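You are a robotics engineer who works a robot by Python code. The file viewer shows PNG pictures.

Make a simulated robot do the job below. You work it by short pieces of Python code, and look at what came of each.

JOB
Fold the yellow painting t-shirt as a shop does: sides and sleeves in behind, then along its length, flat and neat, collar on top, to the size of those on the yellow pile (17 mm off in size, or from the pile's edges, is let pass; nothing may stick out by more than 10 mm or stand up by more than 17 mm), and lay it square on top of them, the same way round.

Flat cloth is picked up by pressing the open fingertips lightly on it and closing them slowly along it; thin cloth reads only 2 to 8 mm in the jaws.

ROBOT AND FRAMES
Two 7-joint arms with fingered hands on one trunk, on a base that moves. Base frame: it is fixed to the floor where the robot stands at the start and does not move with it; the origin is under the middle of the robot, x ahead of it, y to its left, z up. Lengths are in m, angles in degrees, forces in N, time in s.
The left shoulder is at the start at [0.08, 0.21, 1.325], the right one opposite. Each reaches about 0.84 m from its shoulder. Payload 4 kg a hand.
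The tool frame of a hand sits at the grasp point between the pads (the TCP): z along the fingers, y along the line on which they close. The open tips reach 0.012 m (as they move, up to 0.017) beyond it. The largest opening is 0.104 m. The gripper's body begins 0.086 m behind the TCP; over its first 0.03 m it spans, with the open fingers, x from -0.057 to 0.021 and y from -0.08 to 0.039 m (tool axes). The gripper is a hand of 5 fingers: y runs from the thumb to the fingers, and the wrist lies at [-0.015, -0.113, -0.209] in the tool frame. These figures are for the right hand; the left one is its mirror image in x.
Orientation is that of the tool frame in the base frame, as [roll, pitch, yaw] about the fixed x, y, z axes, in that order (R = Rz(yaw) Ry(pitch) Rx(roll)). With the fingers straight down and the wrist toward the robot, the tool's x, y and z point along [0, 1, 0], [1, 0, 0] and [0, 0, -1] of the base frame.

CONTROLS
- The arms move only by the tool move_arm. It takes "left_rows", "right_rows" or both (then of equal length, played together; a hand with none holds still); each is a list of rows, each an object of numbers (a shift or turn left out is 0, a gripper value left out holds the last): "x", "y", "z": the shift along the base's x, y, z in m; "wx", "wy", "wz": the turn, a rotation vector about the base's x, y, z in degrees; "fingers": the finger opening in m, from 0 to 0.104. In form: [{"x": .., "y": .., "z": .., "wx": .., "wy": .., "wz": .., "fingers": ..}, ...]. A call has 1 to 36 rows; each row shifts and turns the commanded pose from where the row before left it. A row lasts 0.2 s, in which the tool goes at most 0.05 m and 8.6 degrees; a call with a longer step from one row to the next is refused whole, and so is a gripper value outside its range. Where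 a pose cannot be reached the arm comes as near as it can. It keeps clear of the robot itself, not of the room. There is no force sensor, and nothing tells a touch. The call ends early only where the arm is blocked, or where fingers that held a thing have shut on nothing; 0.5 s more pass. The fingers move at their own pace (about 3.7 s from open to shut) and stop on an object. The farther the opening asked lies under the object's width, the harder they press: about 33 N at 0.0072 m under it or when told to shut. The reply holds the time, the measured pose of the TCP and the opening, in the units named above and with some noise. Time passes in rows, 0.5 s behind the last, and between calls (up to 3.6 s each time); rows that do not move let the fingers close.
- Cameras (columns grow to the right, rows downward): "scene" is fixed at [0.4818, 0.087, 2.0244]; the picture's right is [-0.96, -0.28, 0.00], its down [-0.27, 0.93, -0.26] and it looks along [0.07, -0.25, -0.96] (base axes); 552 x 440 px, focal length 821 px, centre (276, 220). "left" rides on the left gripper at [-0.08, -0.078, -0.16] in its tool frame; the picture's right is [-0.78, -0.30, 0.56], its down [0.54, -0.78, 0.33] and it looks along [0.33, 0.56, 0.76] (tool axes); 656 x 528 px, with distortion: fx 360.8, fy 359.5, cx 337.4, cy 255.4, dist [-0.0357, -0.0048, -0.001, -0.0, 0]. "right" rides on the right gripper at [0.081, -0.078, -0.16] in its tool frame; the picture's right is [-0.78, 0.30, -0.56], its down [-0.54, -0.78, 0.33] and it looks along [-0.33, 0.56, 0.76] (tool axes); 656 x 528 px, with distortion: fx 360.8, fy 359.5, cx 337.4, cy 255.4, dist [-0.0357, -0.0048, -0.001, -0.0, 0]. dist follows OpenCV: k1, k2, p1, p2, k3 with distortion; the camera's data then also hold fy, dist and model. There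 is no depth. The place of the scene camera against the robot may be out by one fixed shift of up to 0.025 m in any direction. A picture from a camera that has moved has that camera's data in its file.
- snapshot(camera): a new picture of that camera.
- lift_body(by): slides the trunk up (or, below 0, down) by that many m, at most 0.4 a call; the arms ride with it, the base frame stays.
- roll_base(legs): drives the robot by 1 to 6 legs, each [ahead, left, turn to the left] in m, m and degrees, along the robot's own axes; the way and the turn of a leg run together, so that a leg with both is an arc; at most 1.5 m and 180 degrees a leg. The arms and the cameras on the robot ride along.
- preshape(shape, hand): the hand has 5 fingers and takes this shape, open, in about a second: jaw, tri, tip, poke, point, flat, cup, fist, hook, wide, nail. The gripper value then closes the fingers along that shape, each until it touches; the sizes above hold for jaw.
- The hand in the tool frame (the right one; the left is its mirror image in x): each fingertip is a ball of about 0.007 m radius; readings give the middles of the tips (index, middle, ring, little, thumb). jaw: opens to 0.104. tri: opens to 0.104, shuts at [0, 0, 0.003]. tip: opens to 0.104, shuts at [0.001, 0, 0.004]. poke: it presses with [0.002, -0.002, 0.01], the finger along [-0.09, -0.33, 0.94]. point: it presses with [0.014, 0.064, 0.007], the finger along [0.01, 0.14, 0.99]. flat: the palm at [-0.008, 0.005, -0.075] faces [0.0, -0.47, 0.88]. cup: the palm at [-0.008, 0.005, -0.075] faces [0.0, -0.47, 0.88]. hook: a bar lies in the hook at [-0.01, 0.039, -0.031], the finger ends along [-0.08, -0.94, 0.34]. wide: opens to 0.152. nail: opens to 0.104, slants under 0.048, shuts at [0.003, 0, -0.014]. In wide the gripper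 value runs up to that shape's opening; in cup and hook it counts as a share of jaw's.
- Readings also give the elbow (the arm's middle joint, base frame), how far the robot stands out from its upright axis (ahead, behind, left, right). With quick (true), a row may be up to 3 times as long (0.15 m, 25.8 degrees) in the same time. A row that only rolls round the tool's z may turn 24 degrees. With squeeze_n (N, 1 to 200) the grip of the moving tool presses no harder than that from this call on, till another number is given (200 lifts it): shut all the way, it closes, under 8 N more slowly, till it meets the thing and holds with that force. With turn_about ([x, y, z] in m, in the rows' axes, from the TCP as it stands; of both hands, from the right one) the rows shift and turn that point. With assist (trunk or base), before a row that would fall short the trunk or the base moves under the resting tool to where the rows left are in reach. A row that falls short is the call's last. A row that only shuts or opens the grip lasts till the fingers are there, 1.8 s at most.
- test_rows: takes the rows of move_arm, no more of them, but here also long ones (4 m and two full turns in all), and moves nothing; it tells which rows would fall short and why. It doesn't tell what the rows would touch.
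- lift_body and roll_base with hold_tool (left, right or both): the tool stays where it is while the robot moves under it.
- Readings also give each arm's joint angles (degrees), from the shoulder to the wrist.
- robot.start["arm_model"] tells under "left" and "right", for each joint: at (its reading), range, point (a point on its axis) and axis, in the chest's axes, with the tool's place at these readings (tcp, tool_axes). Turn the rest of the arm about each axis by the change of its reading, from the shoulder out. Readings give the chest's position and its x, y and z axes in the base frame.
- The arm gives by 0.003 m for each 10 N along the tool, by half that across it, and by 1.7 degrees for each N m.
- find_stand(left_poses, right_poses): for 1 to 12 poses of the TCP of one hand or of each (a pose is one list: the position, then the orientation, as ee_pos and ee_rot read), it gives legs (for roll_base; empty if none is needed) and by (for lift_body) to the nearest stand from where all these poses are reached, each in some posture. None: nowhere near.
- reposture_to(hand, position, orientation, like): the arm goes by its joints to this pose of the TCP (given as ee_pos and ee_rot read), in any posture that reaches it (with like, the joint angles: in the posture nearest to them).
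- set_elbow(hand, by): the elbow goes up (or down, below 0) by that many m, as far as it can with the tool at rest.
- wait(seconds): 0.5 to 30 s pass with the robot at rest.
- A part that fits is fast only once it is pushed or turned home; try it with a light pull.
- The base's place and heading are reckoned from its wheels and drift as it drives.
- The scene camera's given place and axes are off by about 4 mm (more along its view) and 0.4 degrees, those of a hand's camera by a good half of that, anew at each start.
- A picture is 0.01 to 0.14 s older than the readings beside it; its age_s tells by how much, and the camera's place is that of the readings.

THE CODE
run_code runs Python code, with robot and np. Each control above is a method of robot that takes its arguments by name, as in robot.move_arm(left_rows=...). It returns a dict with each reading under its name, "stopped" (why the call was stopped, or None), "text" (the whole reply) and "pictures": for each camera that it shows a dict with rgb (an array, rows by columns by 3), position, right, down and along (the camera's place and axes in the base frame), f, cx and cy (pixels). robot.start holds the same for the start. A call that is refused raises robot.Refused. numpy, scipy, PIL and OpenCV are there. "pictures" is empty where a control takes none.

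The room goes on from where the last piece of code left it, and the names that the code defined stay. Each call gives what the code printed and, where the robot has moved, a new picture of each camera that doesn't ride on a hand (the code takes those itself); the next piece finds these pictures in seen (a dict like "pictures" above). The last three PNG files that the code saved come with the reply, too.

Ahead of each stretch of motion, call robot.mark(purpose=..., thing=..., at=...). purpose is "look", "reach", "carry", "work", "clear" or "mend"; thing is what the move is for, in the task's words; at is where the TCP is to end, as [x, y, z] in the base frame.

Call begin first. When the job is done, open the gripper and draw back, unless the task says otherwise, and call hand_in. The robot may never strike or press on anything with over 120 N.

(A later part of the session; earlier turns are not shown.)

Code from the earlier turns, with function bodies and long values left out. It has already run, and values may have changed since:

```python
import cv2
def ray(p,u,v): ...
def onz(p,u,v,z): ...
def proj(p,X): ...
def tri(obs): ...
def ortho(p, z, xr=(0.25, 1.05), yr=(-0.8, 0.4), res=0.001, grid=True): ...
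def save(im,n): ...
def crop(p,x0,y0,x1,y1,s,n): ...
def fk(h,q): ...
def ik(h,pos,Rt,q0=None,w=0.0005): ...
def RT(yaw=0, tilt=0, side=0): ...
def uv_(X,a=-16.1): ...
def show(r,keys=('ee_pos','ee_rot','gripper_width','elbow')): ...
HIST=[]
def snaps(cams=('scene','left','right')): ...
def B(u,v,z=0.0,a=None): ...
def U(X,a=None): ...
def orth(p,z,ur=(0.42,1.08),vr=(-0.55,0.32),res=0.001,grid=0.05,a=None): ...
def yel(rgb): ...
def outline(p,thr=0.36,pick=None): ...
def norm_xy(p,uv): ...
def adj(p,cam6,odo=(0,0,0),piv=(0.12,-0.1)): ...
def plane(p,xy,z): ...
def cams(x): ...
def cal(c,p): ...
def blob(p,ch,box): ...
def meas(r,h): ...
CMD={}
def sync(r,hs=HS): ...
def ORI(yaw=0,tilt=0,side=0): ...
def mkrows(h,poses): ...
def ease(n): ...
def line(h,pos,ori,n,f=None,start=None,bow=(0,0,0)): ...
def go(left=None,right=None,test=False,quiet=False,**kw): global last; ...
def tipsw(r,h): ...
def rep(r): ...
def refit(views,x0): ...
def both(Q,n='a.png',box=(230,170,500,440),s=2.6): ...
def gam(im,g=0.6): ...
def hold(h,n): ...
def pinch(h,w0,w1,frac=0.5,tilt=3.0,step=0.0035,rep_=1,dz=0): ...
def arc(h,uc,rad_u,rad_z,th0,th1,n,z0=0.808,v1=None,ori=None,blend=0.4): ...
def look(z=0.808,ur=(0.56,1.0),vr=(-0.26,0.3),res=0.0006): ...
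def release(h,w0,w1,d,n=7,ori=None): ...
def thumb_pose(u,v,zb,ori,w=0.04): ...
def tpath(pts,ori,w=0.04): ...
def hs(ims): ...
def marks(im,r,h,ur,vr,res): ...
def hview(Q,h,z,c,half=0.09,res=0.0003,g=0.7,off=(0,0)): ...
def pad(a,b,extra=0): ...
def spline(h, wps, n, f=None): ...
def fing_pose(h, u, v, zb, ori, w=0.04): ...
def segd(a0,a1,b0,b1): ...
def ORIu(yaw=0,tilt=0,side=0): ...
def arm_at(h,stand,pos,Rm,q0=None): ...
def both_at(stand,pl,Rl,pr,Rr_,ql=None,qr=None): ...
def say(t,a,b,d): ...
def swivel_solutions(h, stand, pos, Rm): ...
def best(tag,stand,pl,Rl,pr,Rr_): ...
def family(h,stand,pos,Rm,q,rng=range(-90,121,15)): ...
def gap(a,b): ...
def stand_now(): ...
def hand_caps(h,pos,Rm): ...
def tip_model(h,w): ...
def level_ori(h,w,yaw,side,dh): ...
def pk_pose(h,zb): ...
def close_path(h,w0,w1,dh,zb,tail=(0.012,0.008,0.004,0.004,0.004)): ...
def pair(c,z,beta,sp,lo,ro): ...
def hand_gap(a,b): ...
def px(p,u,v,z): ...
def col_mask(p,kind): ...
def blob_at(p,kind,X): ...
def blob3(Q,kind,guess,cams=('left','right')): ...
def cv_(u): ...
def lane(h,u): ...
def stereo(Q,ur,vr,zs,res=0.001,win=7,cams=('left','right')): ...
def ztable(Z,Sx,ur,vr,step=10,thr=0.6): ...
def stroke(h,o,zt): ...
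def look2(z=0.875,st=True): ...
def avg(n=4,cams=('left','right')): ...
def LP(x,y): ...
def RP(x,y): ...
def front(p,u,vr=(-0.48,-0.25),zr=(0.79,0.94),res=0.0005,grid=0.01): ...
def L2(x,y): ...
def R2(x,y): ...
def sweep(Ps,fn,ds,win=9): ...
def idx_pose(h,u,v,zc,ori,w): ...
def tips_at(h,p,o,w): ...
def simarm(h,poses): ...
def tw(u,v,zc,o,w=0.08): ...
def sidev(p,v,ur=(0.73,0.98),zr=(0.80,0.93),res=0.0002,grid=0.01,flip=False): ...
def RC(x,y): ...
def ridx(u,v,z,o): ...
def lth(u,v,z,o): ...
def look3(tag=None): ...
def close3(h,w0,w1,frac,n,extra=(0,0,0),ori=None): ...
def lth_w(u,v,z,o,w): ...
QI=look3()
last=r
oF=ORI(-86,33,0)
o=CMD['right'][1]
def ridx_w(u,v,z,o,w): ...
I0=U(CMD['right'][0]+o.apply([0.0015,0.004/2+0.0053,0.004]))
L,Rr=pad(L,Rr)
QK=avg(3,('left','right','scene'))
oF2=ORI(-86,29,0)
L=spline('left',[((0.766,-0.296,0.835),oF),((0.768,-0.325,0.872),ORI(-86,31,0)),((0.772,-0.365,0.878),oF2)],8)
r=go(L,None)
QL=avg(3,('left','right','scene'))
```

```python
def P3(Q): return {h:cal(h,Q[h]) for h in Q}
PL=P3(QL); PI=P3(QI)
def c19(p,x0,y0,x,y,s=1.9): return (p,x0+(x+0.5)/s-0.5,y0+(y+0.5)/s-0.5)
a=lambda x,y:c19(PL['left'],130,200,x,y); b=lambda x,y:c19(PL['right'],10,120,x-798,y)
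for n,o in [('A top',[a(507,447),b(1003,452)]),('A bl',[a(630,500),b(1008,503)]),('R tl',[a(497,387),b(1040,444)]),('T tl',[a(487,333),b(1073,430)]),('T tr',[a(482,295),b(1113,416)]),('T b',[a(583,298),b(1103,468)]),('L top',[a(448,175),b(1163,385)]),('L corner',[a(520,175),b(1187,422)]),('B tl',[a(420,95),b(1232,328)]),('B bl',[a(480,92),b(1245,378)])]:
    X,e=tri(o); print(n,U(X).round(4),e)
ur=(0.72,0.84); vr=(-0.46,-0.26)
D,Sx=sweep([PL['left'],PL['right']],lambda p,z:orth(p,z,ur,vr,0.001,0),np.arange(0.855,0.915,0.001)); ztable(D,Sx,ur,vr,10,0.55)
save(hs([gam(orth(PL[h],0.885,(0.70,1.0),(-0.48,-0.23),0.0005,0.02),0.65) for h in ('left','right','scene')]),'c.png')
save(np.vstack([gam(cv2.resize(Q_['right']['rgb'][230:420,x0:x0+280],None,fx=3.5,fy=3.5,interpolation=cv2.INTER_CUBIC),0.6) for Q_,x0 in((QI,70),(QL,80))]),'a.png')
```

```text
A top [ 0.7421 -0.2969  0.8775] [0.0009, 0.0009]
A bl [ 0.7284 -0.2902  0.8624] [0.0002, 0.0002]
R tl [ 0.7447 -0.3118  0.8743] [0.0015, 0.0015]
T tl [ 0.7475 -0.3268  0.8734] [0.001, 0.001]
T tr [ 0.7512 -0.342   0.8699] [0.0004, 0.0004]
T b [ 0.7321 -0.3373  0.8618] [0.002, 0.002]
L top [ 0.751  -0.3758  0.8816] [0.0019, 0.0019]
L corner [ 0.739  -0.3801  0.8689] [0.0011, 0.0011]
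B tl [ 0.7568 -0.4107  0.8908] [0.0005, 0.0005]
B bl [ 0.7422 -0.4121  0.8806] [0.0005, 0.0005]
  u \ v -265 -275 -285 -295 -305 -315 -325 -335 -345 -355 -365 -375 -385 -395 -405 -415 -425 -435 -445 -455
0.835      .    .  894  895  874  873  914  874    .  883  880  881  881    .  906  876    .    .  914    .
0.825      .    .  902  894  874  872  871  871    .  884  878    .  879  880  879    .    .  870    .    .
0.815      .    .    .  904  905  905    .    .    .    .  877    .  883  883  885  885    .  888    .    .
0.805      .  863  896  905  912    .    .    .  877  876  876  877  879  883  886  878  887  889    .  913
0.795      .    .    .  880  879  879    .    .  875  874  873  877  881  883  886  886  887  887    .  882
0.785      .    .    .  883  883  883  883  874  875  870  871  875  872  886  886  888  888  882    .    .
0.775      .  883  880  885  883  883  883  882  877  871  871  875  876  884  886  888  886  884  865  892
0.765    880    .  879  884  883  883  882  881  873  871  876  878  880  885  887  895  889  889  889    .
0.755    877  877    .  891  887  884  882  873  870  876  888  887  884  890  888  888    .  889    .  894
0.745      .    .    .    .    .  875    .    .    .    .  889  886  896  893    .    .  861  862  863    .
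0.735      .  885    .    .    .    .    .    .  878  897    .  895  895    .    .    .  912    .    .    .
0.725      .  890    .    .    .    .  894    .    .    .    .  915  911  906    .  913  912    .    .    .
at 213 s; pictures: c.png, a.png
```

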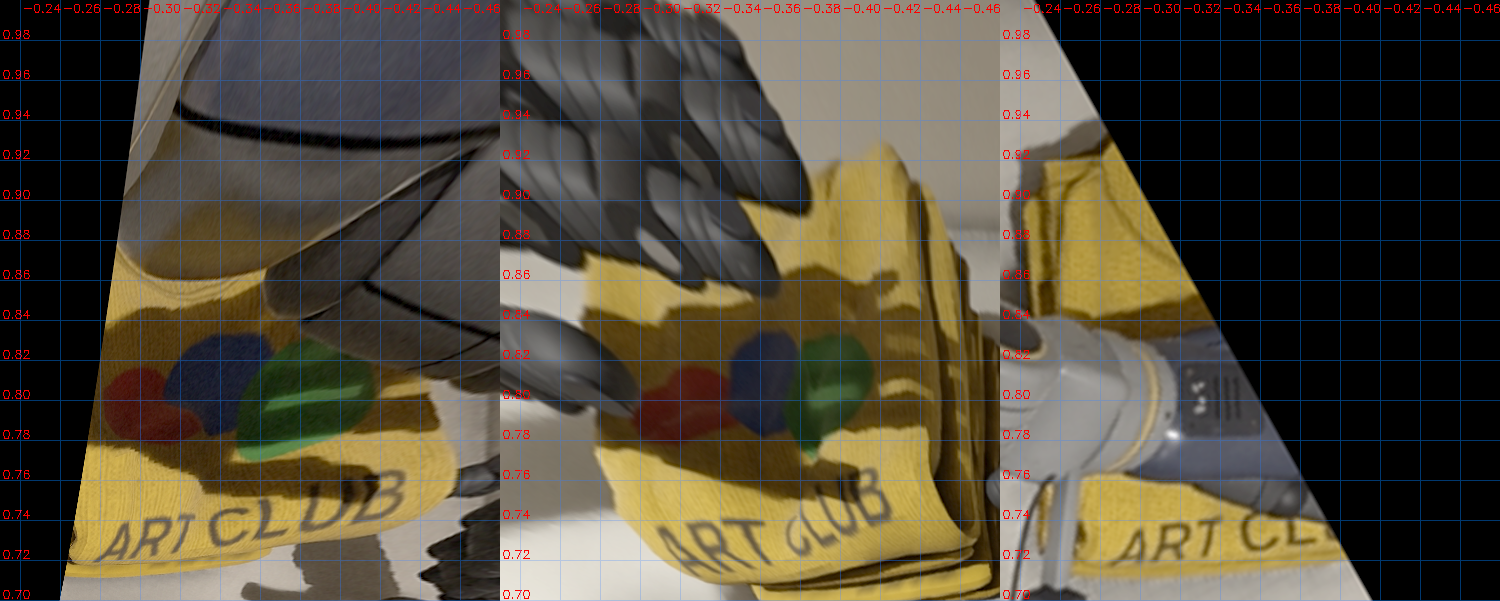

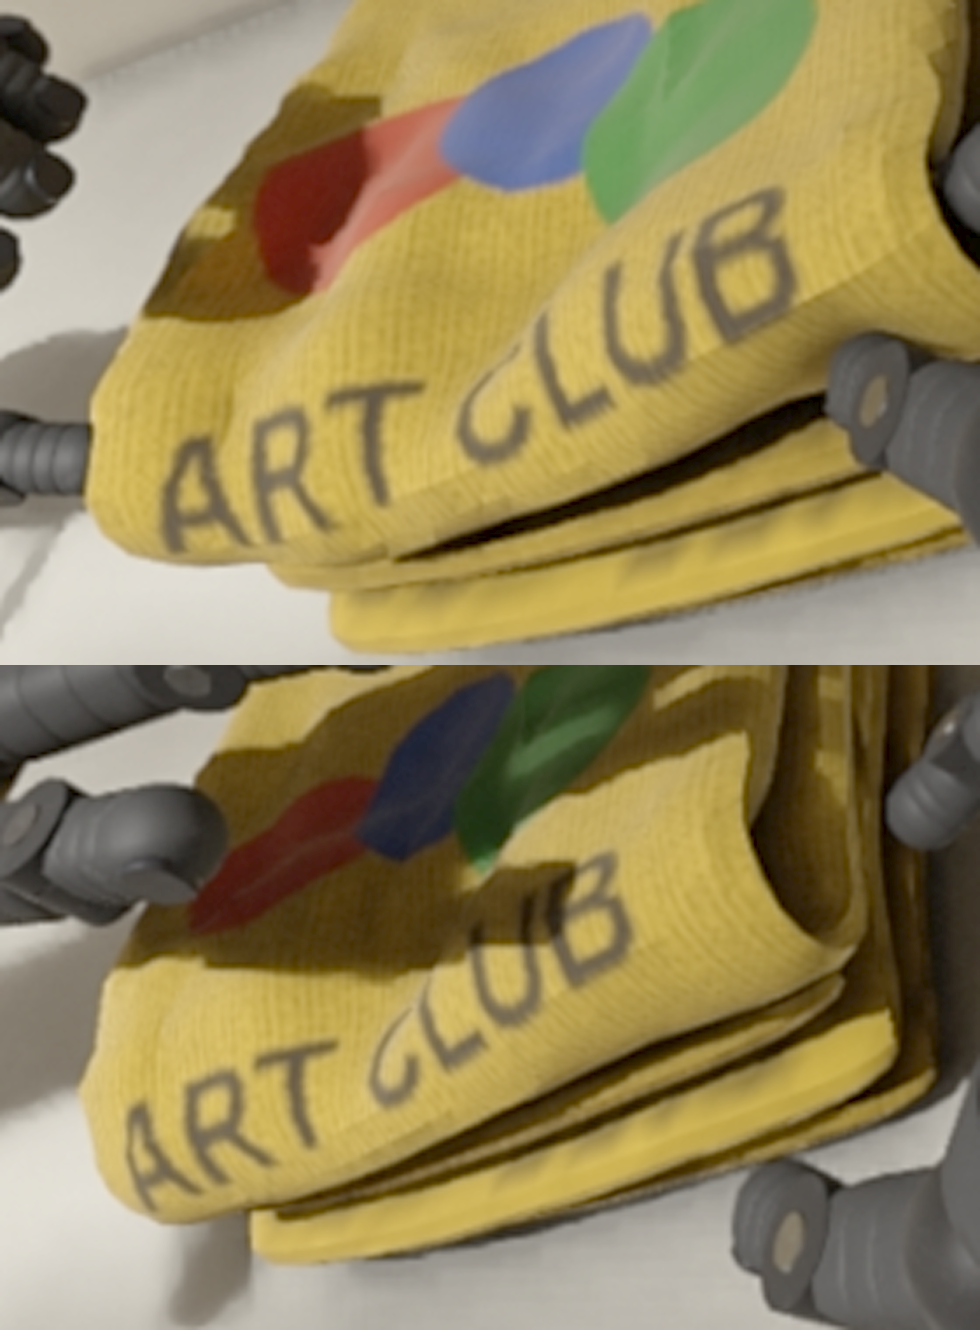

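```python
FT=np.array([[-0.0126,0.0962,-0.024],[0.0106,0.1059,-0.0188],[0.0331,0.0983,-0.0243],[0.0552,0.0755,-0.0363],[-0.0403,0.056,-0.0466]]); FTR=FT*[-1,1,1]
RTp=np.array(last['right_fingertips'])
oL=ORI(-17,18,0); oR=ORI(24,18,0)
n=14
L=spline('left',[((0.775,-0.322,0.915),ORI(-62,10,0)),((0.785,-0.292,0.93),oL)],n)
Rr=spline('right',[((0.745,-0.478,0.935),ORI(2,9,32)),((0.793,-0.425,0.94),oR)],n)
sl=simarm('left',L); sr=simarm('right',Rr)
for i,(a,b) in enumerate(zip(L,Rr)):
    A=a[0]+a[1].apply(FT); Bq=b[0]+b[1].apply(RTp)
    print(i,round(hand_gap(a,b),3),round(np.linalg.norm(A[:,None]-Bq[None],axis=2).min(),3),U(Bq[0]).round(3),U(Bq[4]).round(3),sl[i][0],sr[i][2])
print(max(np.linalg.norm([r_['wx'],r_['wy'],r_['wz']]) for r_ in mkrows('right',Rr)+mkrows('left',L)))
t=go(L,Rr,test=True)
```

```text
0 0.125 0.077 [ 0.769 -0.477  0.882] [ 0.699 -0.458  0.88 ] [   6.   67. -119.   55.   21.   20.   54.] [ 0.569 -0.618  0.973]
1 0.129 0.075 [ 0.769 -0.479  0.89 ] [ 0.699 -0.462  0.887] [   7.   68. -120.   59.   22.   15.   55.] [ 0.574 -0.62   0.988]
2 0.133 0.072 [ 0.77 -0.48  0.9 ] [ 0.699 -0.466  0.895] [   8.   71. -120.   63.   23.    9.   57.] [ 0.579 -0.622  1.006]
3 0.137 0.071 [ 0.772 -0.481  0.91 ] [ 0.7   -0.471  0.904] [   9.   73. -121.   67.   25.    3.   59.] [ 0.585 -0.623  1.026]
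4 0.14 0.072 [ 0.773 -0.481  0.921] [ 0.702 -0.475  0.912] [   9.   76. -122.   71.   28.   -4.   61.] [ 0.593 -0.621  1.047]
5 0.14 0.073 [ 0.776 -0.479  0.93 ] [ 0.705 -0.478  0.92 ] [   8.   79. -123.   74.   32.  -11.   64.] [ 0.601 -0.616  1.067]
6 0.137 0.074 [ 0.781 -0.475  0.938] [ 0.709 -0.478  0.927] [   6.   82. -124.   76.   36.  -17.   65.] [ 0.611 -0.606  1.085]
7 0.135 0.081 [ 0.787 -0.467  0.943] [ 0.716 -0.475  0.93 ] [   9.   77. -118.   81.   26.  -28.   72.] [ 0.615 -0.593  1.094]
8 0.129 0.086 [ 0.794 -0.458  0.947] [ 0.724 -0.47   0.931] [  10.   73. -114.   84.   19.  -39.   79.] [ 0.62  -0.578  1.1  ]
9 0.113 0.089 [ 0.801 -0.447  0.948] [ 0.733 -0.463  0.93 ] [  10.   71. -112.   85.   14.  -48.   85.] [ 0.625 -0.561  1.103]
10 0.085 0.088 [ 0.809 -0.436  0.949] [ 0.742 -0.456  0.929] [   9.   68. -111.   86.   11.  -56.   90.] [ 0.631 -0.545  1.105]
11 0.06 0.085 [ 0.815 -0.426  0.949] [ 0.75  -0.449  0.928] [   7.   67. -109.   86.    9.  -62.   93.] [ 0.635 -0.531  1.105]
12 0.04 0.084 [ 0.821 -0.417  0.948] [ 0.757 -0.444  0.927] [   6.   65. -108.   85.    8.  -67.   96.] [ 0.639 -0.518  1.105]
13 0.024 0.083 [ 0.825 -0.411  0.948] [ 0.762 -0.439  0.926] [   4.   65. -107.   85.    7.  -71.   99.] [ 0.641 -0.509  1.104]
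8.343260111473121
every row is in reach
left fingertips at the last pose, as now bent (base frame): [[0.763, -0.516, 0.983], [0.784, -0.501, 0.981], [0.787, -0.478, 0.984], [0.777, -0.446, 0.988], [0.709, -0.517, 0.993]]
right fingertips at the last pose, as now bent (base frame): [[0.708, -0.589, 0.947], [0.656, -0.607, 0.984], [0.654, -0.624, 0.991], [0.652, -0.636, 0.996], [0.639, -0.602, 0.926]]
at 213 s; pictures: scene
```

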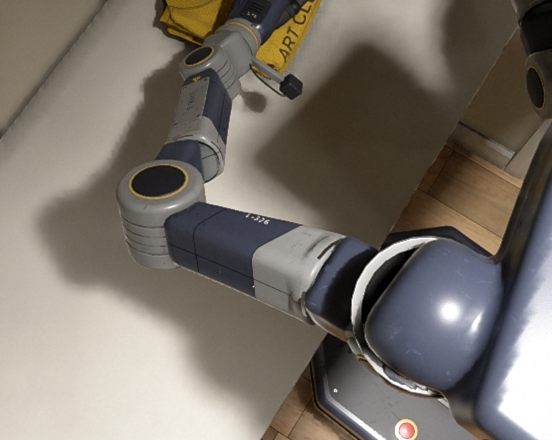

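```python
oL=ORI(-18,18,0); oR=ORI(25,18,0)
L=spline('left',[((0.775,-0.322,0.915),ORI(-62,10,0)),((0.785,-0.292,0.93),oL)],n)
Rr=spline('right',[((0.745,-0.468,0.935),ORI(2,9,31)),((0.793,-0.425,0.935),oR)],n)
print(min(hand_gap(a,b) for a,b in zip(L,Rr)))
robot.mark(purpose="reach",thing="shoulders of the yellow t-shirt, to smooth them",at=[float(x) for x in Rr[-1][0]])
r=go(L,Rr); print(r['left_joint angles'],r['right_joint angles'])
r=robot.preshape(shape='flat',hand='right'); last=r
QM=avg(6,('left','right','scene')); PM=P3(QM)
save(gam(cv2.resize(np.hstack([QM['left']['rgb'][130:480,250:650],QM['right']['rgb'][130:480,20:420]]),None,fx=1.9,fy=1.9,interpolation=cv2.INTER_CUBIC),0.6),'b.png')
save(hs([gam(orth(PM[h],0.877,(0.70,1.0),(-0.48,-0.23),0.0005,0.02),0.65) for h in ('left','right','scene')]),'c.png')
print(U(PM['left']['position']),U(PM['right']['position']))
```

```text
0.029003391248200575
stopped None t 215.7 out [0.62, 0.27, 0.32, 0.38] chest z 1.2997
  left uvz [ 0.7835 -0.2901  0.9303] err mm [-1.5  1.9  0.3] rot err [-0.1  0.1 -0.2] w 0.0959 elb [0.66 0.07 1.16]
     tips [[-0.0126, 0.0962, -0.024], [0.0106, 0.1059, -0.0188], [0.0331, 0.0983, -0.0243], [0.0552, 0.0755, -0.0363], [-0.0403, 0.056, -0.0466]] low [0.9759 0.9739 0.9767 0.9811 0.985 ]
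  right uvz [ 0.7918 -0.4245  0.9355] err mm [-1.2  0.5  0.5] rot err [0.1 0.  0.1] w 0.0567 elb [ 0.37 -0.42  1.01]
     tips [[0.0001, 0.036, 0.0038], [-0.0081, -0.0035, -0.0468], [-0.0247, -0.0066, -0.0559], [-0.0363, -0.0094, -0.0627], [-0.0003, -0.0365, 0.0027]] low [0.936  0.9719 0.9796 0.9852 0.9147]
[6.5, 62.1, -105.1, 86.3, 4.3, -70.6, 95.4] [45.4, 15.3, -32.3, 91.8, 47.8, -65.1, -48.6]
[ 0.645799   -0.32895143  1.05635836] [ 0.64212134 -0.40670096  1.06543025]
at 217 s; pictures: scene, b.png, c.png
```

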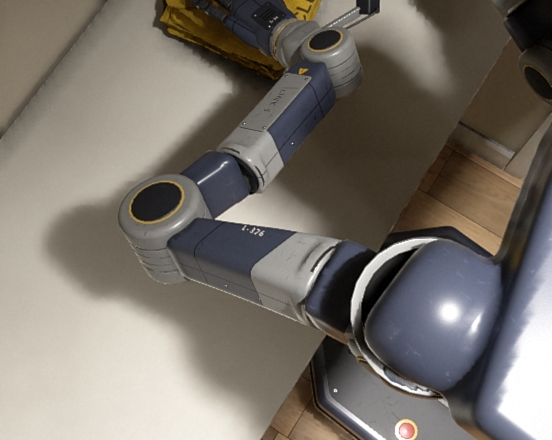

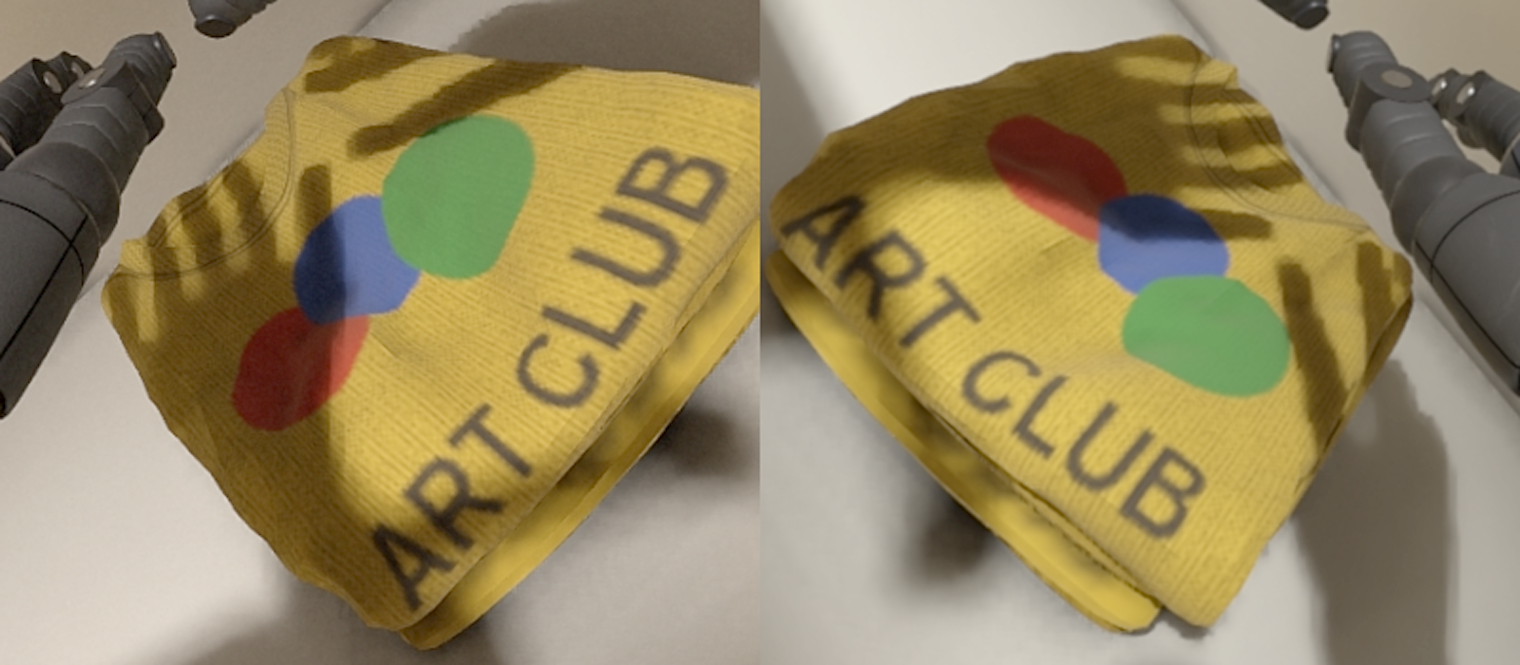

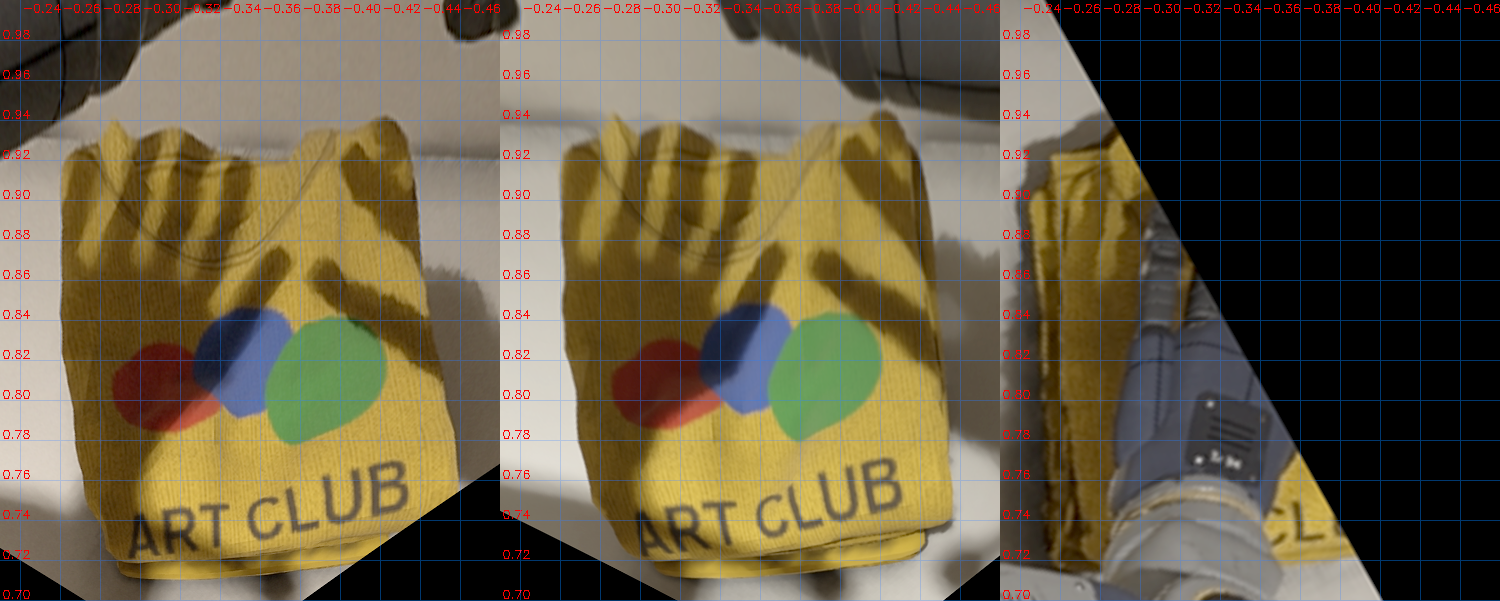

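```python
def hmap(Ps,ur=(0.715,0.975),vr=(-0.465,-0.245),zs=np.arange(0.85,0.912,0.001),res=0.001,lam=0.035):
    C=[]
    for z in zs:
        I=[np.log(orth(p,z,ur,vr,res/2,0).astype(np.float32)+12) for p in Ps]
        tot=0
        for (s0,s1,w) in((0.8,6,7),(2.5,16,9)):
            J=[cv2.GaussianBlur(i,(0,0),s0)-cv2.GaussianBlur(i,(0,0),s1) for i in I]; g=lambda x:cv2.GaussianBlur(x,(0,0),w)
            nn=[g((j*j).sum(-1))+2e-5 for j in J]; s=0;k=0
            for a in range(len(J)):
                for b in range(a): s=s+g((J[a]*J[b]).sum(-1))/np.sqrt(nn[a]*nn[b]); k+=1
            tot=tot+s/k/2
        C.append(1-tot[::4,::4])
    C=np.stack(C,-1); n=len(zs); d=np.abs(np.arange(n)[:,None]-np.arange(n)[None]); Pn=np.minimum(lam*d**1.5,1.5).astype(np.float32)
    S=np.zeros_like(C)
    for ax in(0,1):
        for rev in(1,-1):
            A=np.moveaxis(C,ax,0)[::rev]; Lc=np.empty_like(A); Lc[0]=A[0]
            for i in range(1,len(A)):
                m=(Lc[i-1][:,:,None]+Pn[None]).min(1); Lc[i]=A[i]+m-m.min(1,keepdims=True)
            S+=np.moveaxis(Lc[::rev],0,ax)
    k=S.argmin(-1); return zs[k],1-np.take_along_axis(C,k[...,None],-1)[...,0],ur,vr
def htab(H,thr=0.35,step=5):
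    Z,Sx,ur,vr=H
    print('  u \\ v',' '.join('%4d'%round(1000*(vr[1]-0.002*j)) for j in range(2,Z.shape[1],step)))
    for i in range(2,Z.shape[0],step): print('%.3f  '%(ur[1]-0.002*i),' '.join(('%4d'%round(1000*Z[i,j])) if Sx[i,j]>thr else '   .' for j in range(2,Z.shape[1],step)))
def trueortho(H,Ps,res=0.0004):
    Z,Sx,ur,vr=H; us=np.arange(ur[1],ur[0],-res); vs=np.arange(vr[1],vr[0],-res); V,Uu=np.meshgrid(vs,us)
    Zi=cv2.remap(cv2.GaussianBlur(Z.astype(np.float32),(0,0),1),((vr[1]-V)/0.002).astype(np.float32),((ur[1]-Uu)/0.002).astype(np.float32),cv2.INTER_LINEAR,borderMode=cv2.BORDER_REPLICATE)
    X=B(Uu.ravel(),V.ravel(),Zi.ravel()).T; out=[]
    for p in Ps:
        uv=proj(p,X).reshape(Uu.shape+(2,)).astype(np.float32); out.append(gam(cv2.remap(p['rgb'],uv[...,0],uv[...,1],cv2.INTER_CUBIC),0.65))
    out.append(cv2.applyColorMap(np.clip((Zi-0.86)/0.04*255,0,255).astype(np.uint8),cv2.COLORMAP_JET)[...,::-1])
    res_=[]
    for im in out:
        im=np.ascontiguousarray(im); pts=np.array([[(vr[1]-v)/res,(ur[1]-u)/res] for u,v in PILE]).round().astype(np.int32); cv2.polylines(im,[pts],True,(255,255,255),1)
        for x in np.arange(0.72,0.98,0.02): cv2.putText(im,'%.2f'%x,(2,int((ur[1]-x)/res)+4),0,0.4,(255,0,0),1); cv2.line(im,(32,int((ur[1]-x)/res)),(40,int((ur[1]-x)/res)),(255,0,0),1)
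        for y in np.arange(-0.46,-0.25,0.02): cv2.putText(im,'%.2f'%y,(int((vr[1]-y)/res)-20,12),0,0.4,(255,0,0),1); cv2.line(im,(int((vr[1]-y)/res),14),(int((vr[1]-y)/res),22),(255,0,0),1)
        res_.append(im)
    return np.hstack(res_)
PILE=[(0.738,-0.275),(0.935,-0.262),(0.950,-0.299),(0.940,-0.347),(0.955,-0.395),(0.940,-0.437),(0.749,-0.449)]
H=hmap([PM['left'],PM['right']]); htab(H); save(trueortho(H,[PM['left'],PM['right']]),'a.png')
```

```text
u \ v -249 -259 -269 -279 -289 -299 -309 -319 -329 -339 -349 -359 -369 -379 -389 -399 -409 -419 -429 -439 -449 -459
0.971      .    .    .    .  863  862  862  862  860  851  850  850  903  910  911  910  861    .    .    .    .  911
0.961    865    .    .  869  867  868  869  867  864  858  856  854  852  911  912  912  866    .  869  867  865  908
0.951    871  852    .  871  871  873  875  872  866  865  860  860  858  912  874  912  872  868  872  871    .  854
0.941    877  857  866  873  873  877  880  875  869  870  864  865  864  877  879    .  877  871  875  874  864  858
0.931    871  876  870  873  875  875  878  877  873  874  868  869  867  877  885    .  871  872  877  878  865  862
0.921    874  879  874  873  877  877  880  881  871  868  870  871  868  879  882  871  870  864  865  864  864  862
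0.911    876  880  881  873  876  876  876  875  872  871  872  873  877  885  885  873  867  865  865  864  862  862
0.901    877  877  880  873  873  874  874  873  870  871  875  875  878  886  886  875  869  867  867  866  862  862
0.891    877  877  879  873  873  874  872  871  871  871  877  877  885  887  888  862  862  869  870  869  863  860
0.881    877  877  879  875  874  874  873  872  875  876  880  881  883  887  856  863  863  857  872  870  867  887
0.871    873  873  874  877  875  875  875  874  876  876  873  882  881  881  860  860  860  860  874  871  870  889
0.861    874  874  874  877  874    .  876  876  875  877  877  882  883  882  866  861  864  867  866  868  873  902
0.851    875  875  876  878  872  867  867  867  874  876  876  872  873  874  872  865  860  860  868  869  870  866
0.841    873  873  875  878  872  871  861  866  874  876  874  874  875  878  874  869  866  864  867  868  869  869
0.831    873  873  875  877  873  874  870  869  870  871  874  875  877  878  877  876  873  871  870  869  872  872
0.821    870  870  871  879  878  876  878  870  870  871  868  874  876  879  884  881  880  879  875  869  874  875
0.811    869  869  869  874  877  879  877  874  872  872  871  874  874  880  882  881  882  882  878  876  877  877
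0.801    870  872  872  874  877  878  879  879  878  873  871  874  872  879  879  881  885  885  884  878  880  876
0.791    870  873  873  874  877  879  883  885  884  877  870  870  867  872  881  888  888  885  884  885  879  879
0.781    869  872  872  875  877  881  885  888  887  879  870  868  867  880  887  889  889  884  885  886  883  884
0.771    867  870  870  872  876  881  881  886  887  879  869  866  873  880  887  890  890  885  885  881    .    .
0.761    881  870  869  871  880  881  880  880  878  874  867  872  874  875  881  882  884  886  886    .    .    .
0.751    902  899  868  869  878  878  875  874  873  869  867  868  874  875  880  881  883  883  884  881  852    .
0.741    909  912  912  867  871  872  871  871  870  866  865  865  870  871  875  876  881  883  884    .  860    .
0.731    909  912    .    .  864  863  862  862  860  861  861  866  871  872  875  869  900  894  887    .    .    .
0.721    910  912  912    .    .    .  888  888  850  850  850  879  880  881  899  879    .  901    .    .    .    .
at 217 s; pictures: a.png
```

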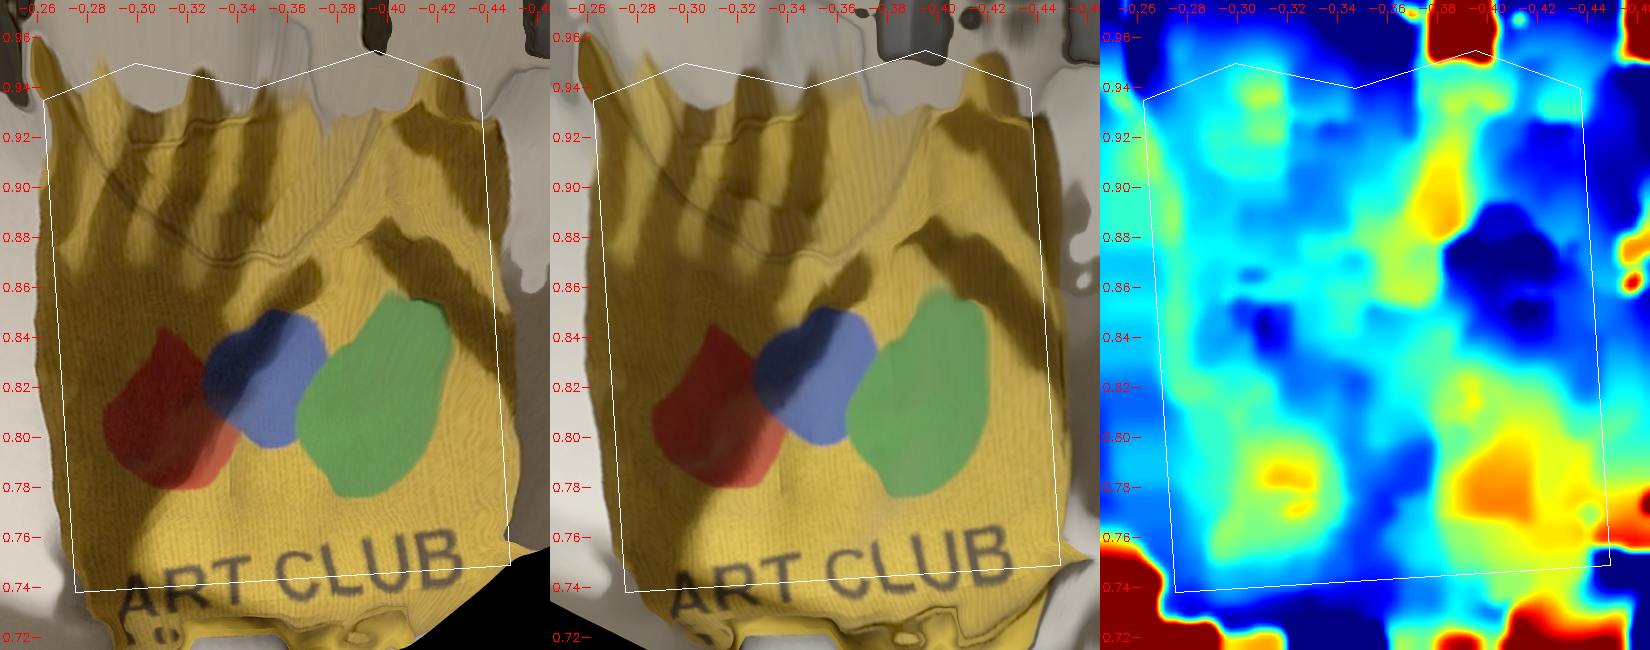

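```python
QM=avg(6,('left','right','scene')); PM=P3(QM)
H=hmap([PM['left'],PM['right']]); htab(H); save(trueortho(H,[PM['left'],PM['right']]),'a.png')
def flat_pose(h,u,v,zb,o):
    F=FT if h=='left' else FTR
    W=o.apply(F[:3]); c=W.mean(0)
    return B(u,v,zb+0.007)-c
oL=ORI(-19,23,0); oR=ORI(26,23,0)
for sp in (0.088,0.098):
    cl=cv_(0.89)+0.002
    a=(flat_pose('left',0.885,cl+sp/2,0.868,oL),oL); b=(flat_pose('right',0.891,cl-sp/2,0.868,oR),oR)
    print(sp,cl,hand_gap(a,b)); print(np.array([U(a[0]+oL.apply(f)) for f in FT]).round(3)); print(np.array([U(b[0]+oR.apply(f)) for f in FTR]).round(3))
    print(simarm('left',[a])[-1],simarm('right',[b])[-1])
```

```text
u \ v -249 -259 -269 -279 -289 -299 -309 -319 -329 -339 -349 -359 -369 -379 -389 -399 -409 -419 -429 -439 -449 -459
0.971      .    .    .    .  863  863  863  861  859  851  850  850  904  910  911  910  861    .    .    .    .    .
0.961    865    .    .  870  867  868  868  867  865  858  855  854  852  912  912  912  865    .  869  867    .  910
0.951    872  852    .  872  870  873  874  872  866  865  860  860  858  872  874  912  872    .  872  872    .  911
0.941    878  857  866  873  873  877  880  875  869  870  864  865  864  878  879  880  877  872  875  874  864  858
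0.931    871  876  870  873  875  875  878  877  873  874  869  869  867  878  885  886  872  873  877  878  865  861
0.921    874  879  875  873  876  877  880  881  871  868  870  872  868  880  882  871  870  865  861  864  863  862
0.911    876  880  881  873  876  876  876  875  871  871  872  874  877  885  885  873  867  865  864  864  862  862
0.901    876  877  880  873  873  874  874  871  870  871  875  875  878  886  886  874  869  867  867  866  862  865
0.891    877  877  879  873  873  873  872  871  871  871  877  877  885  887  888  863  862  869  870  869  863  860
0.881    877  877  879  875  874  874  873  872  875  876  880  881  883  887  889  863  863  857  873  870  866  886
0.871    873  873  875  877  874  875  875  874  876  875  873  882  880  881  860  861  860  860  874  871    .  891
0.861    874  874  874  877  873  875  876  876  877  877  877  882  883  882  866  862  863  866  866  868  873  902
0.851    875  875  876  878  872  873  876  874  874  876  874  872  873  874  872  865  861  860  868  869  870  866
0.841    873  873  875  878  871  872  861  865  874  876  874  873  875  878  874  869  866  864  867  868  870  869
0.831    873  873  875  877  872  876  871  868  870  872  874  874  877  878  878  876  873  872  870  869  872  872
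0.821    870  870  871  879  877  876  879  870  870  870  869  874  876  879  885  881  880  879  875  869  874  875
0.811    869  869  869  879  878  879  879  874  873  873  871  874  874  880  884  881  883  882  878  876  877  877
0.801    870  872  872  873  877  878  879  879  878  873  871  874  872  878  884  881  885  885  884  878  880  876
0.791    870  873  873  874  876  878  883  885  884  877  871  870  867  873  884  888  888  885  884  885  879  879
0.781    868  872  872  875  877  879  884  888  887  879  870  867  867  879  887  890  889  884  885  886  883  884
0.771    867  870  870  872  875  881  881  886  887  879  869  866  873  880  887  890  890  885  885  881    .    .
0.761    881  870  869  871  875  880  880  879  878  869  867  872  874  875  881  882  884  886  886    .    .    .
0.751    902  900  868  869  878  878  875  874  873  869  867  868  874  875  880  881  883  883  884  881  852    .
0.741    909  912  912  867  871  872  871  871  870  866  865  865  870  871  875  876  881  883  884    .  860    .
0.731    909  912    .    .  864  863  862  862  860  861  862  866  871  871  875  869  900  894  887    .    .    .
0.721    910  912  912    .    .    .  888  888  850  850  850  879  880  881  899  879    .  901    .    .    .    .
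Traceback (most recent call last):
  File "code123", line 9, in <module>
    cl=cv_(0.89)+0.002
       ~~~~~~~~~^~~~~~
TypeError: can only concatenate tuple (not "float") to tuple
at 217 s; pictures: a.png
```

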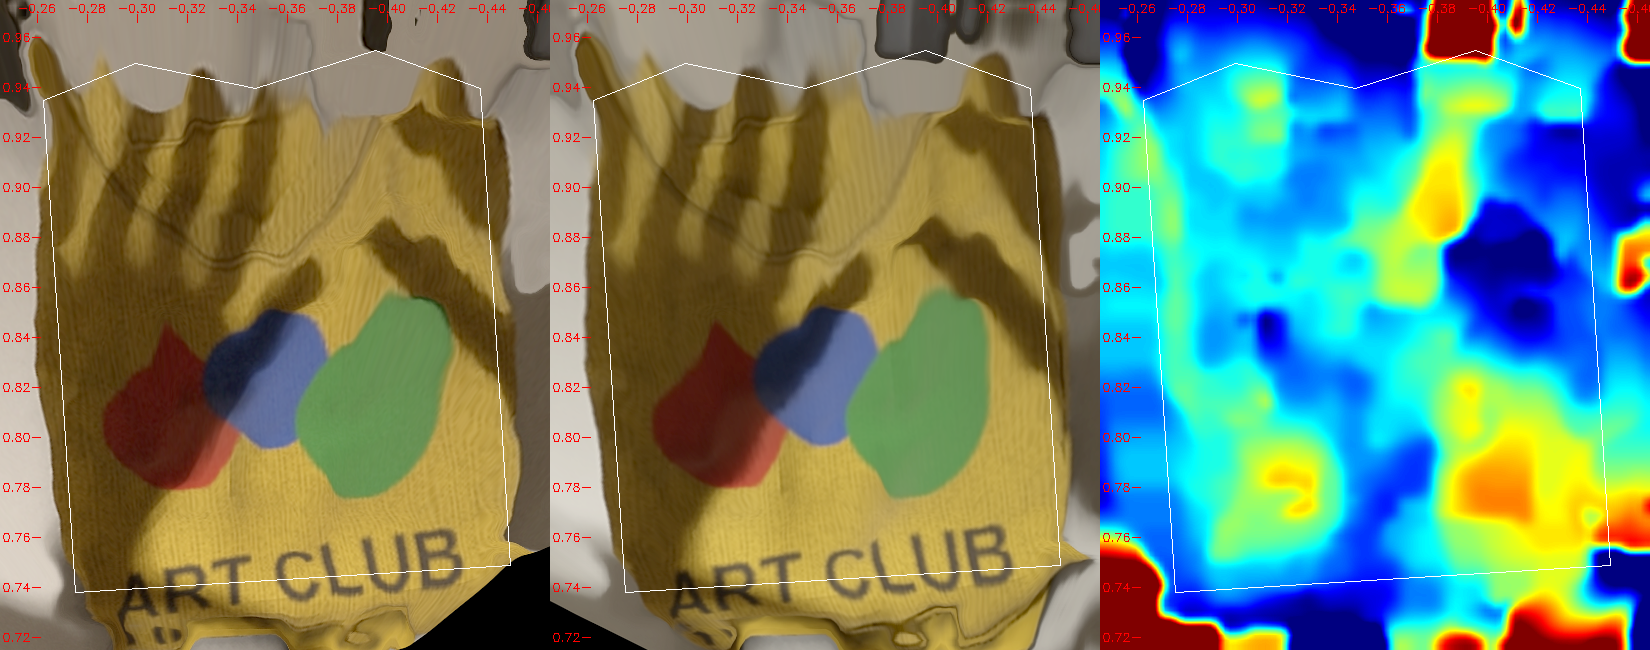

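```python
oL=ORI(-19,23,0); oR=ORI(26,23,0)
for sp in (0.095,0.105):
    cl=-0.349
    a=(flat_pose('left',0.885,cl+sp/2,0.868,oL),oL); b=(flat_pose('right',0.891,cl-sp/2,0.868,oR),oR)
    print(sp,cl,hand_gap(a,b)); print(np.array([U(a[0]+oL.apply(f)) for f in FT]).round(3)); print(np.array([U(b[0]+oR.apply(f)) for f in FTR]).round(3))
    print(simarm('left',[a])[-1],simarm('right',[b])[-1])
t=robot.test_rows(right_rows=[dict(x=0,y=0,z=0.001)]); Wt=np.array(t['right fingertips at the last pose, as now bent (base frame)']); print(CMD['right'][1].inv().apply(Wt-CMD['right'][0]-[0,0,0.001]).round(4))
```

```text
0.095 -0.349 0.049555666963875915
[[ 0.873 -0.322  0.875]
 [ 0.891 -0.303  0.874]
 [ 0.89  -0.279  0.876]
 [ 0.873 -0.25   0.878]
 [ 0.821 -0.333  0.88 ]]
[[ 0.877 -0.378  0.875]
 [ 0.897 -0.394  0.874]
 [ 0.899 -0.418  0.876]
 [ 0.885 -0.449  0.878]
 [ 0.824 -0.373  0.88 ]]
(array([   2.,   51., -113.,   64.,  -14.,  -57.,  112.]), array([0.637, 0.049, 1.118]), array([ 0.631, -0.209,  0.963])) (array([ 41.,  15., -30.,  65.,  67., -47., -78.]), array([ 0.373, -0.413,  1.006]), array([ 0.651, -0.519,  0.964]))
0.105 -0.349 0.05953768074043888
[[ 0.873 -0.317  0.875]
 [ 0.891 -0.298  0.874]
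 [ 0.89  -0.274  0.876]
 [ 0.873 -0.245  0.878]
 [ 0.821 -0.328  0.88 ]]
[[ 0.877 -0.383  0.875]
 [ 0.897 -0.399  0.874]
 [ 0.899 -0.423  0.876]
 [ 0.885 -0.454  0.878]
 [ 0.824 -0.378  0.88 ]]
(array([   3.,   51., -113.,   65.,  -14.,  -57.,  112.]), array([0.637, 0.054, 1.118]), array([ 0.631, -0.204,  0.963])) (array([ 41.,  15., -30.,  65.,  68., -48., -79.]), array([ 0.374, -0.414,  1.006]), array([ 0.651, -0.524,  0.964]))
[[ 0.0118  0.0917 -0.0196]
 [-0.0102  0.0978 -0.0134]
 [-0.0307  0.0886 -0.0154]
 [-0.0555  0.0684 -0.0293]
 [ 0.0469  0.0521 -0.0462]]
at 217 s; pictures: scene
```

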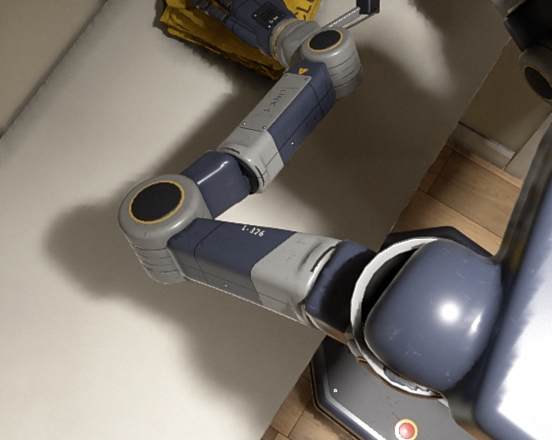

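```python
oL=ORI(-15,23,0); oR=ORI(22,23,0)
pl=flat_pose('left',0.887,-0.301,0.866,oL); pr=flat_pose('right',0.893,-0.398,0.866,oR)
L=spline('left',[(tuple(U(pl)+[-0.004,0,0.035]),oL),(tuple(U(pl)),oL)],10); Rr=spline('right',[(tuple(U(pr)+[-0.004,0,0.035]),oR),(tuple(U(pr)),oR)],10)
g=min(hand_gap(a,b) for a,b in zip(L,Rr)); print(g)
if g>0.012:
    robot.mark(purpose="work",thing="top of the yellow t-shirt, smoothed toward the collar",at=[float(x) for x in pr+B(0.015,0,0)])
    r=go(L,Rr)
    Q=avg(2,('left','right','scene'))
    save(gam(np.hstack([Q['left']['rgb'],Q['right']['rgb']]),0.6),'a.png')
```

```text
0.01680477333154997
stopped None t 219.1 out [0.65, 0.27, 0.3, 0.37] chest z 1.2999
  left uvz [ 0.8023 -0.2876  0.8136] err mm [-1.5  1.9  0.3] rot err [-0.1  0.2 -0.2] w 0.0 elb [0.63 0.04 1.11]
     tips [[-0.0126, 0.0962, -0.024], [0.0106, 0.1059, -0.0188], [0.0331, 0.0983, -0.0243], [0.0552, 0.0755, -0.0363], [-0.0403, 0.056, -0.0466]] low [0.8662 0.8651 0.8671 0.8692 0.8715]
  right uvz [ 0.8101 -0.4194  0.8137] err mm [-1.7  0.3  0.4] rot err [0.2 0.1 0. ] w 0.0 elb [ 0.36 -0.4   1.  ]
     tips [[0.0128, 0.0962, -0.0237], [-0.0115, 0.1059, -0.0195], [-0.0331, 0.0967, -0.0242], [-0.0553, 0.0762, -0.036], [0.0406, 0.0572, -0.047]] low [0.866  0.8658 0.8665 0.8693 0.8724]
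at 219 s; pictures: scene, a.png
```

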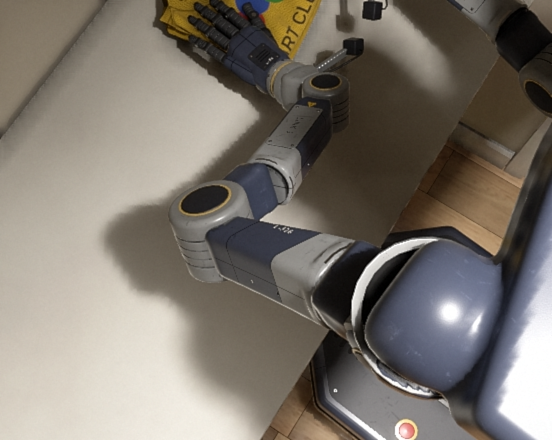

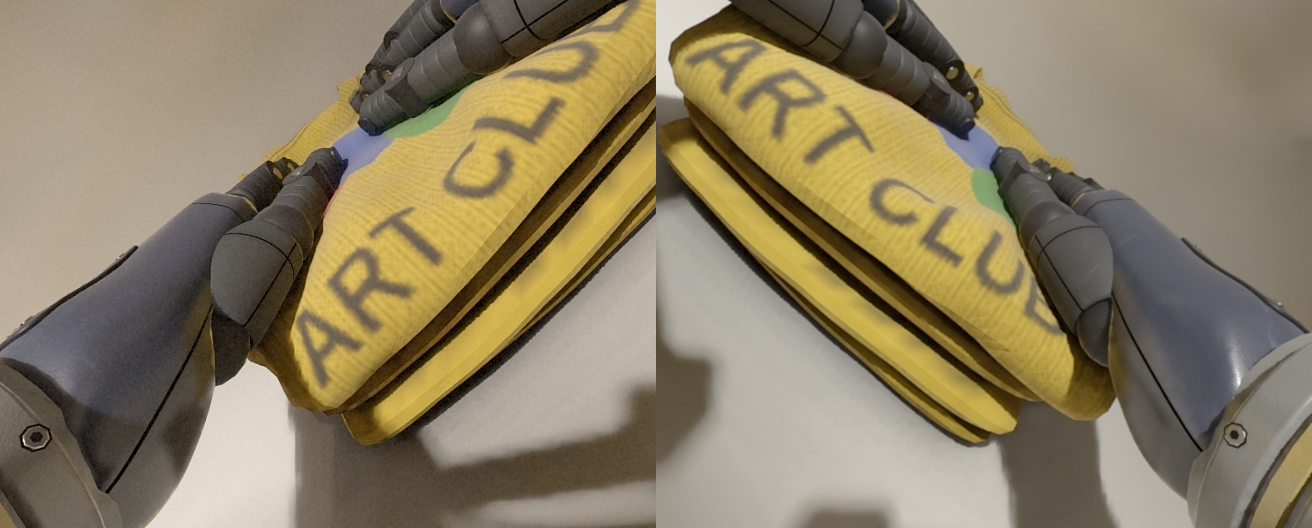

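```python
Q0=Q
pl=U(CMD['left'][0]); pr=U(CMD['right'][0])
L=line('left',B(*(pl+[0,0,-0.0025])),None,2); L+=line('left',B(*(pl+[0.014,0.000,-0.003])),None,6,start=L[-1])
Rr=line('right',B(*(pr+[0,0,-0.0025])),None,2); Rr+=line('right',B(*(pr+[0.016,-0.002,-0.003])),None,6,start=Rr[-1])
r=go(L,Rr)
Q=avg(2,('left','right','scene'))
save(gam(np.hstack([Q['left']['rgb'],Q['right']['rgb']]),0.6),'a.png')
save(hs([gam(orth(cal('scene',q['scene']),0.865,(0.70,0.97),(-0.42,-0.23),0.0004,0.02),0.65) for q in (HIST[0],Q0,Q)]),'b.png')
```

```text
stopped None t 221.4 out [0.67, 0.27, 0.29, 0.37] chest z 1.2998
  left uvz [ 0.8163 -0.2873  0.811 ] err mm [-1.4  2.1  0.7] rot err [-0.2  0.1 -0.2] w 0.0 elb [0.63 0.04 1.12]
     tips [[-0.0126, 0.0962, -0.024], [0.0106, 0.1059, -0.0188], [0.0331, 0.0983, -0.0243], [0.0552, 0.0755, -0.0363], [-0.0409, 0.0552, -0.047]] low [0.8637 0.8626 0.8647 0.8667 0.869 ]
  right uvz [ 0.826  -0.4208  0.8106] err mm [-1.7  0.9  0.3] rot err [ 0.1  0.1 -0.1] w 0.0 elb [ 0.37 -0.41  1.01]
     tips [[0.012, 0.0965, -0.0255], [-0.0113, 0.1074, -0.0204], [-0.0331, 0.0967, -0.0242], [-0.0553, 0.0762, -0.036], [0.0405, 0.0571, -0.0473]] low [0.8647 0.8642 0.8635 0.8663 0.8695]
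at 222 s; pictures: scene, a.png, b.png
```

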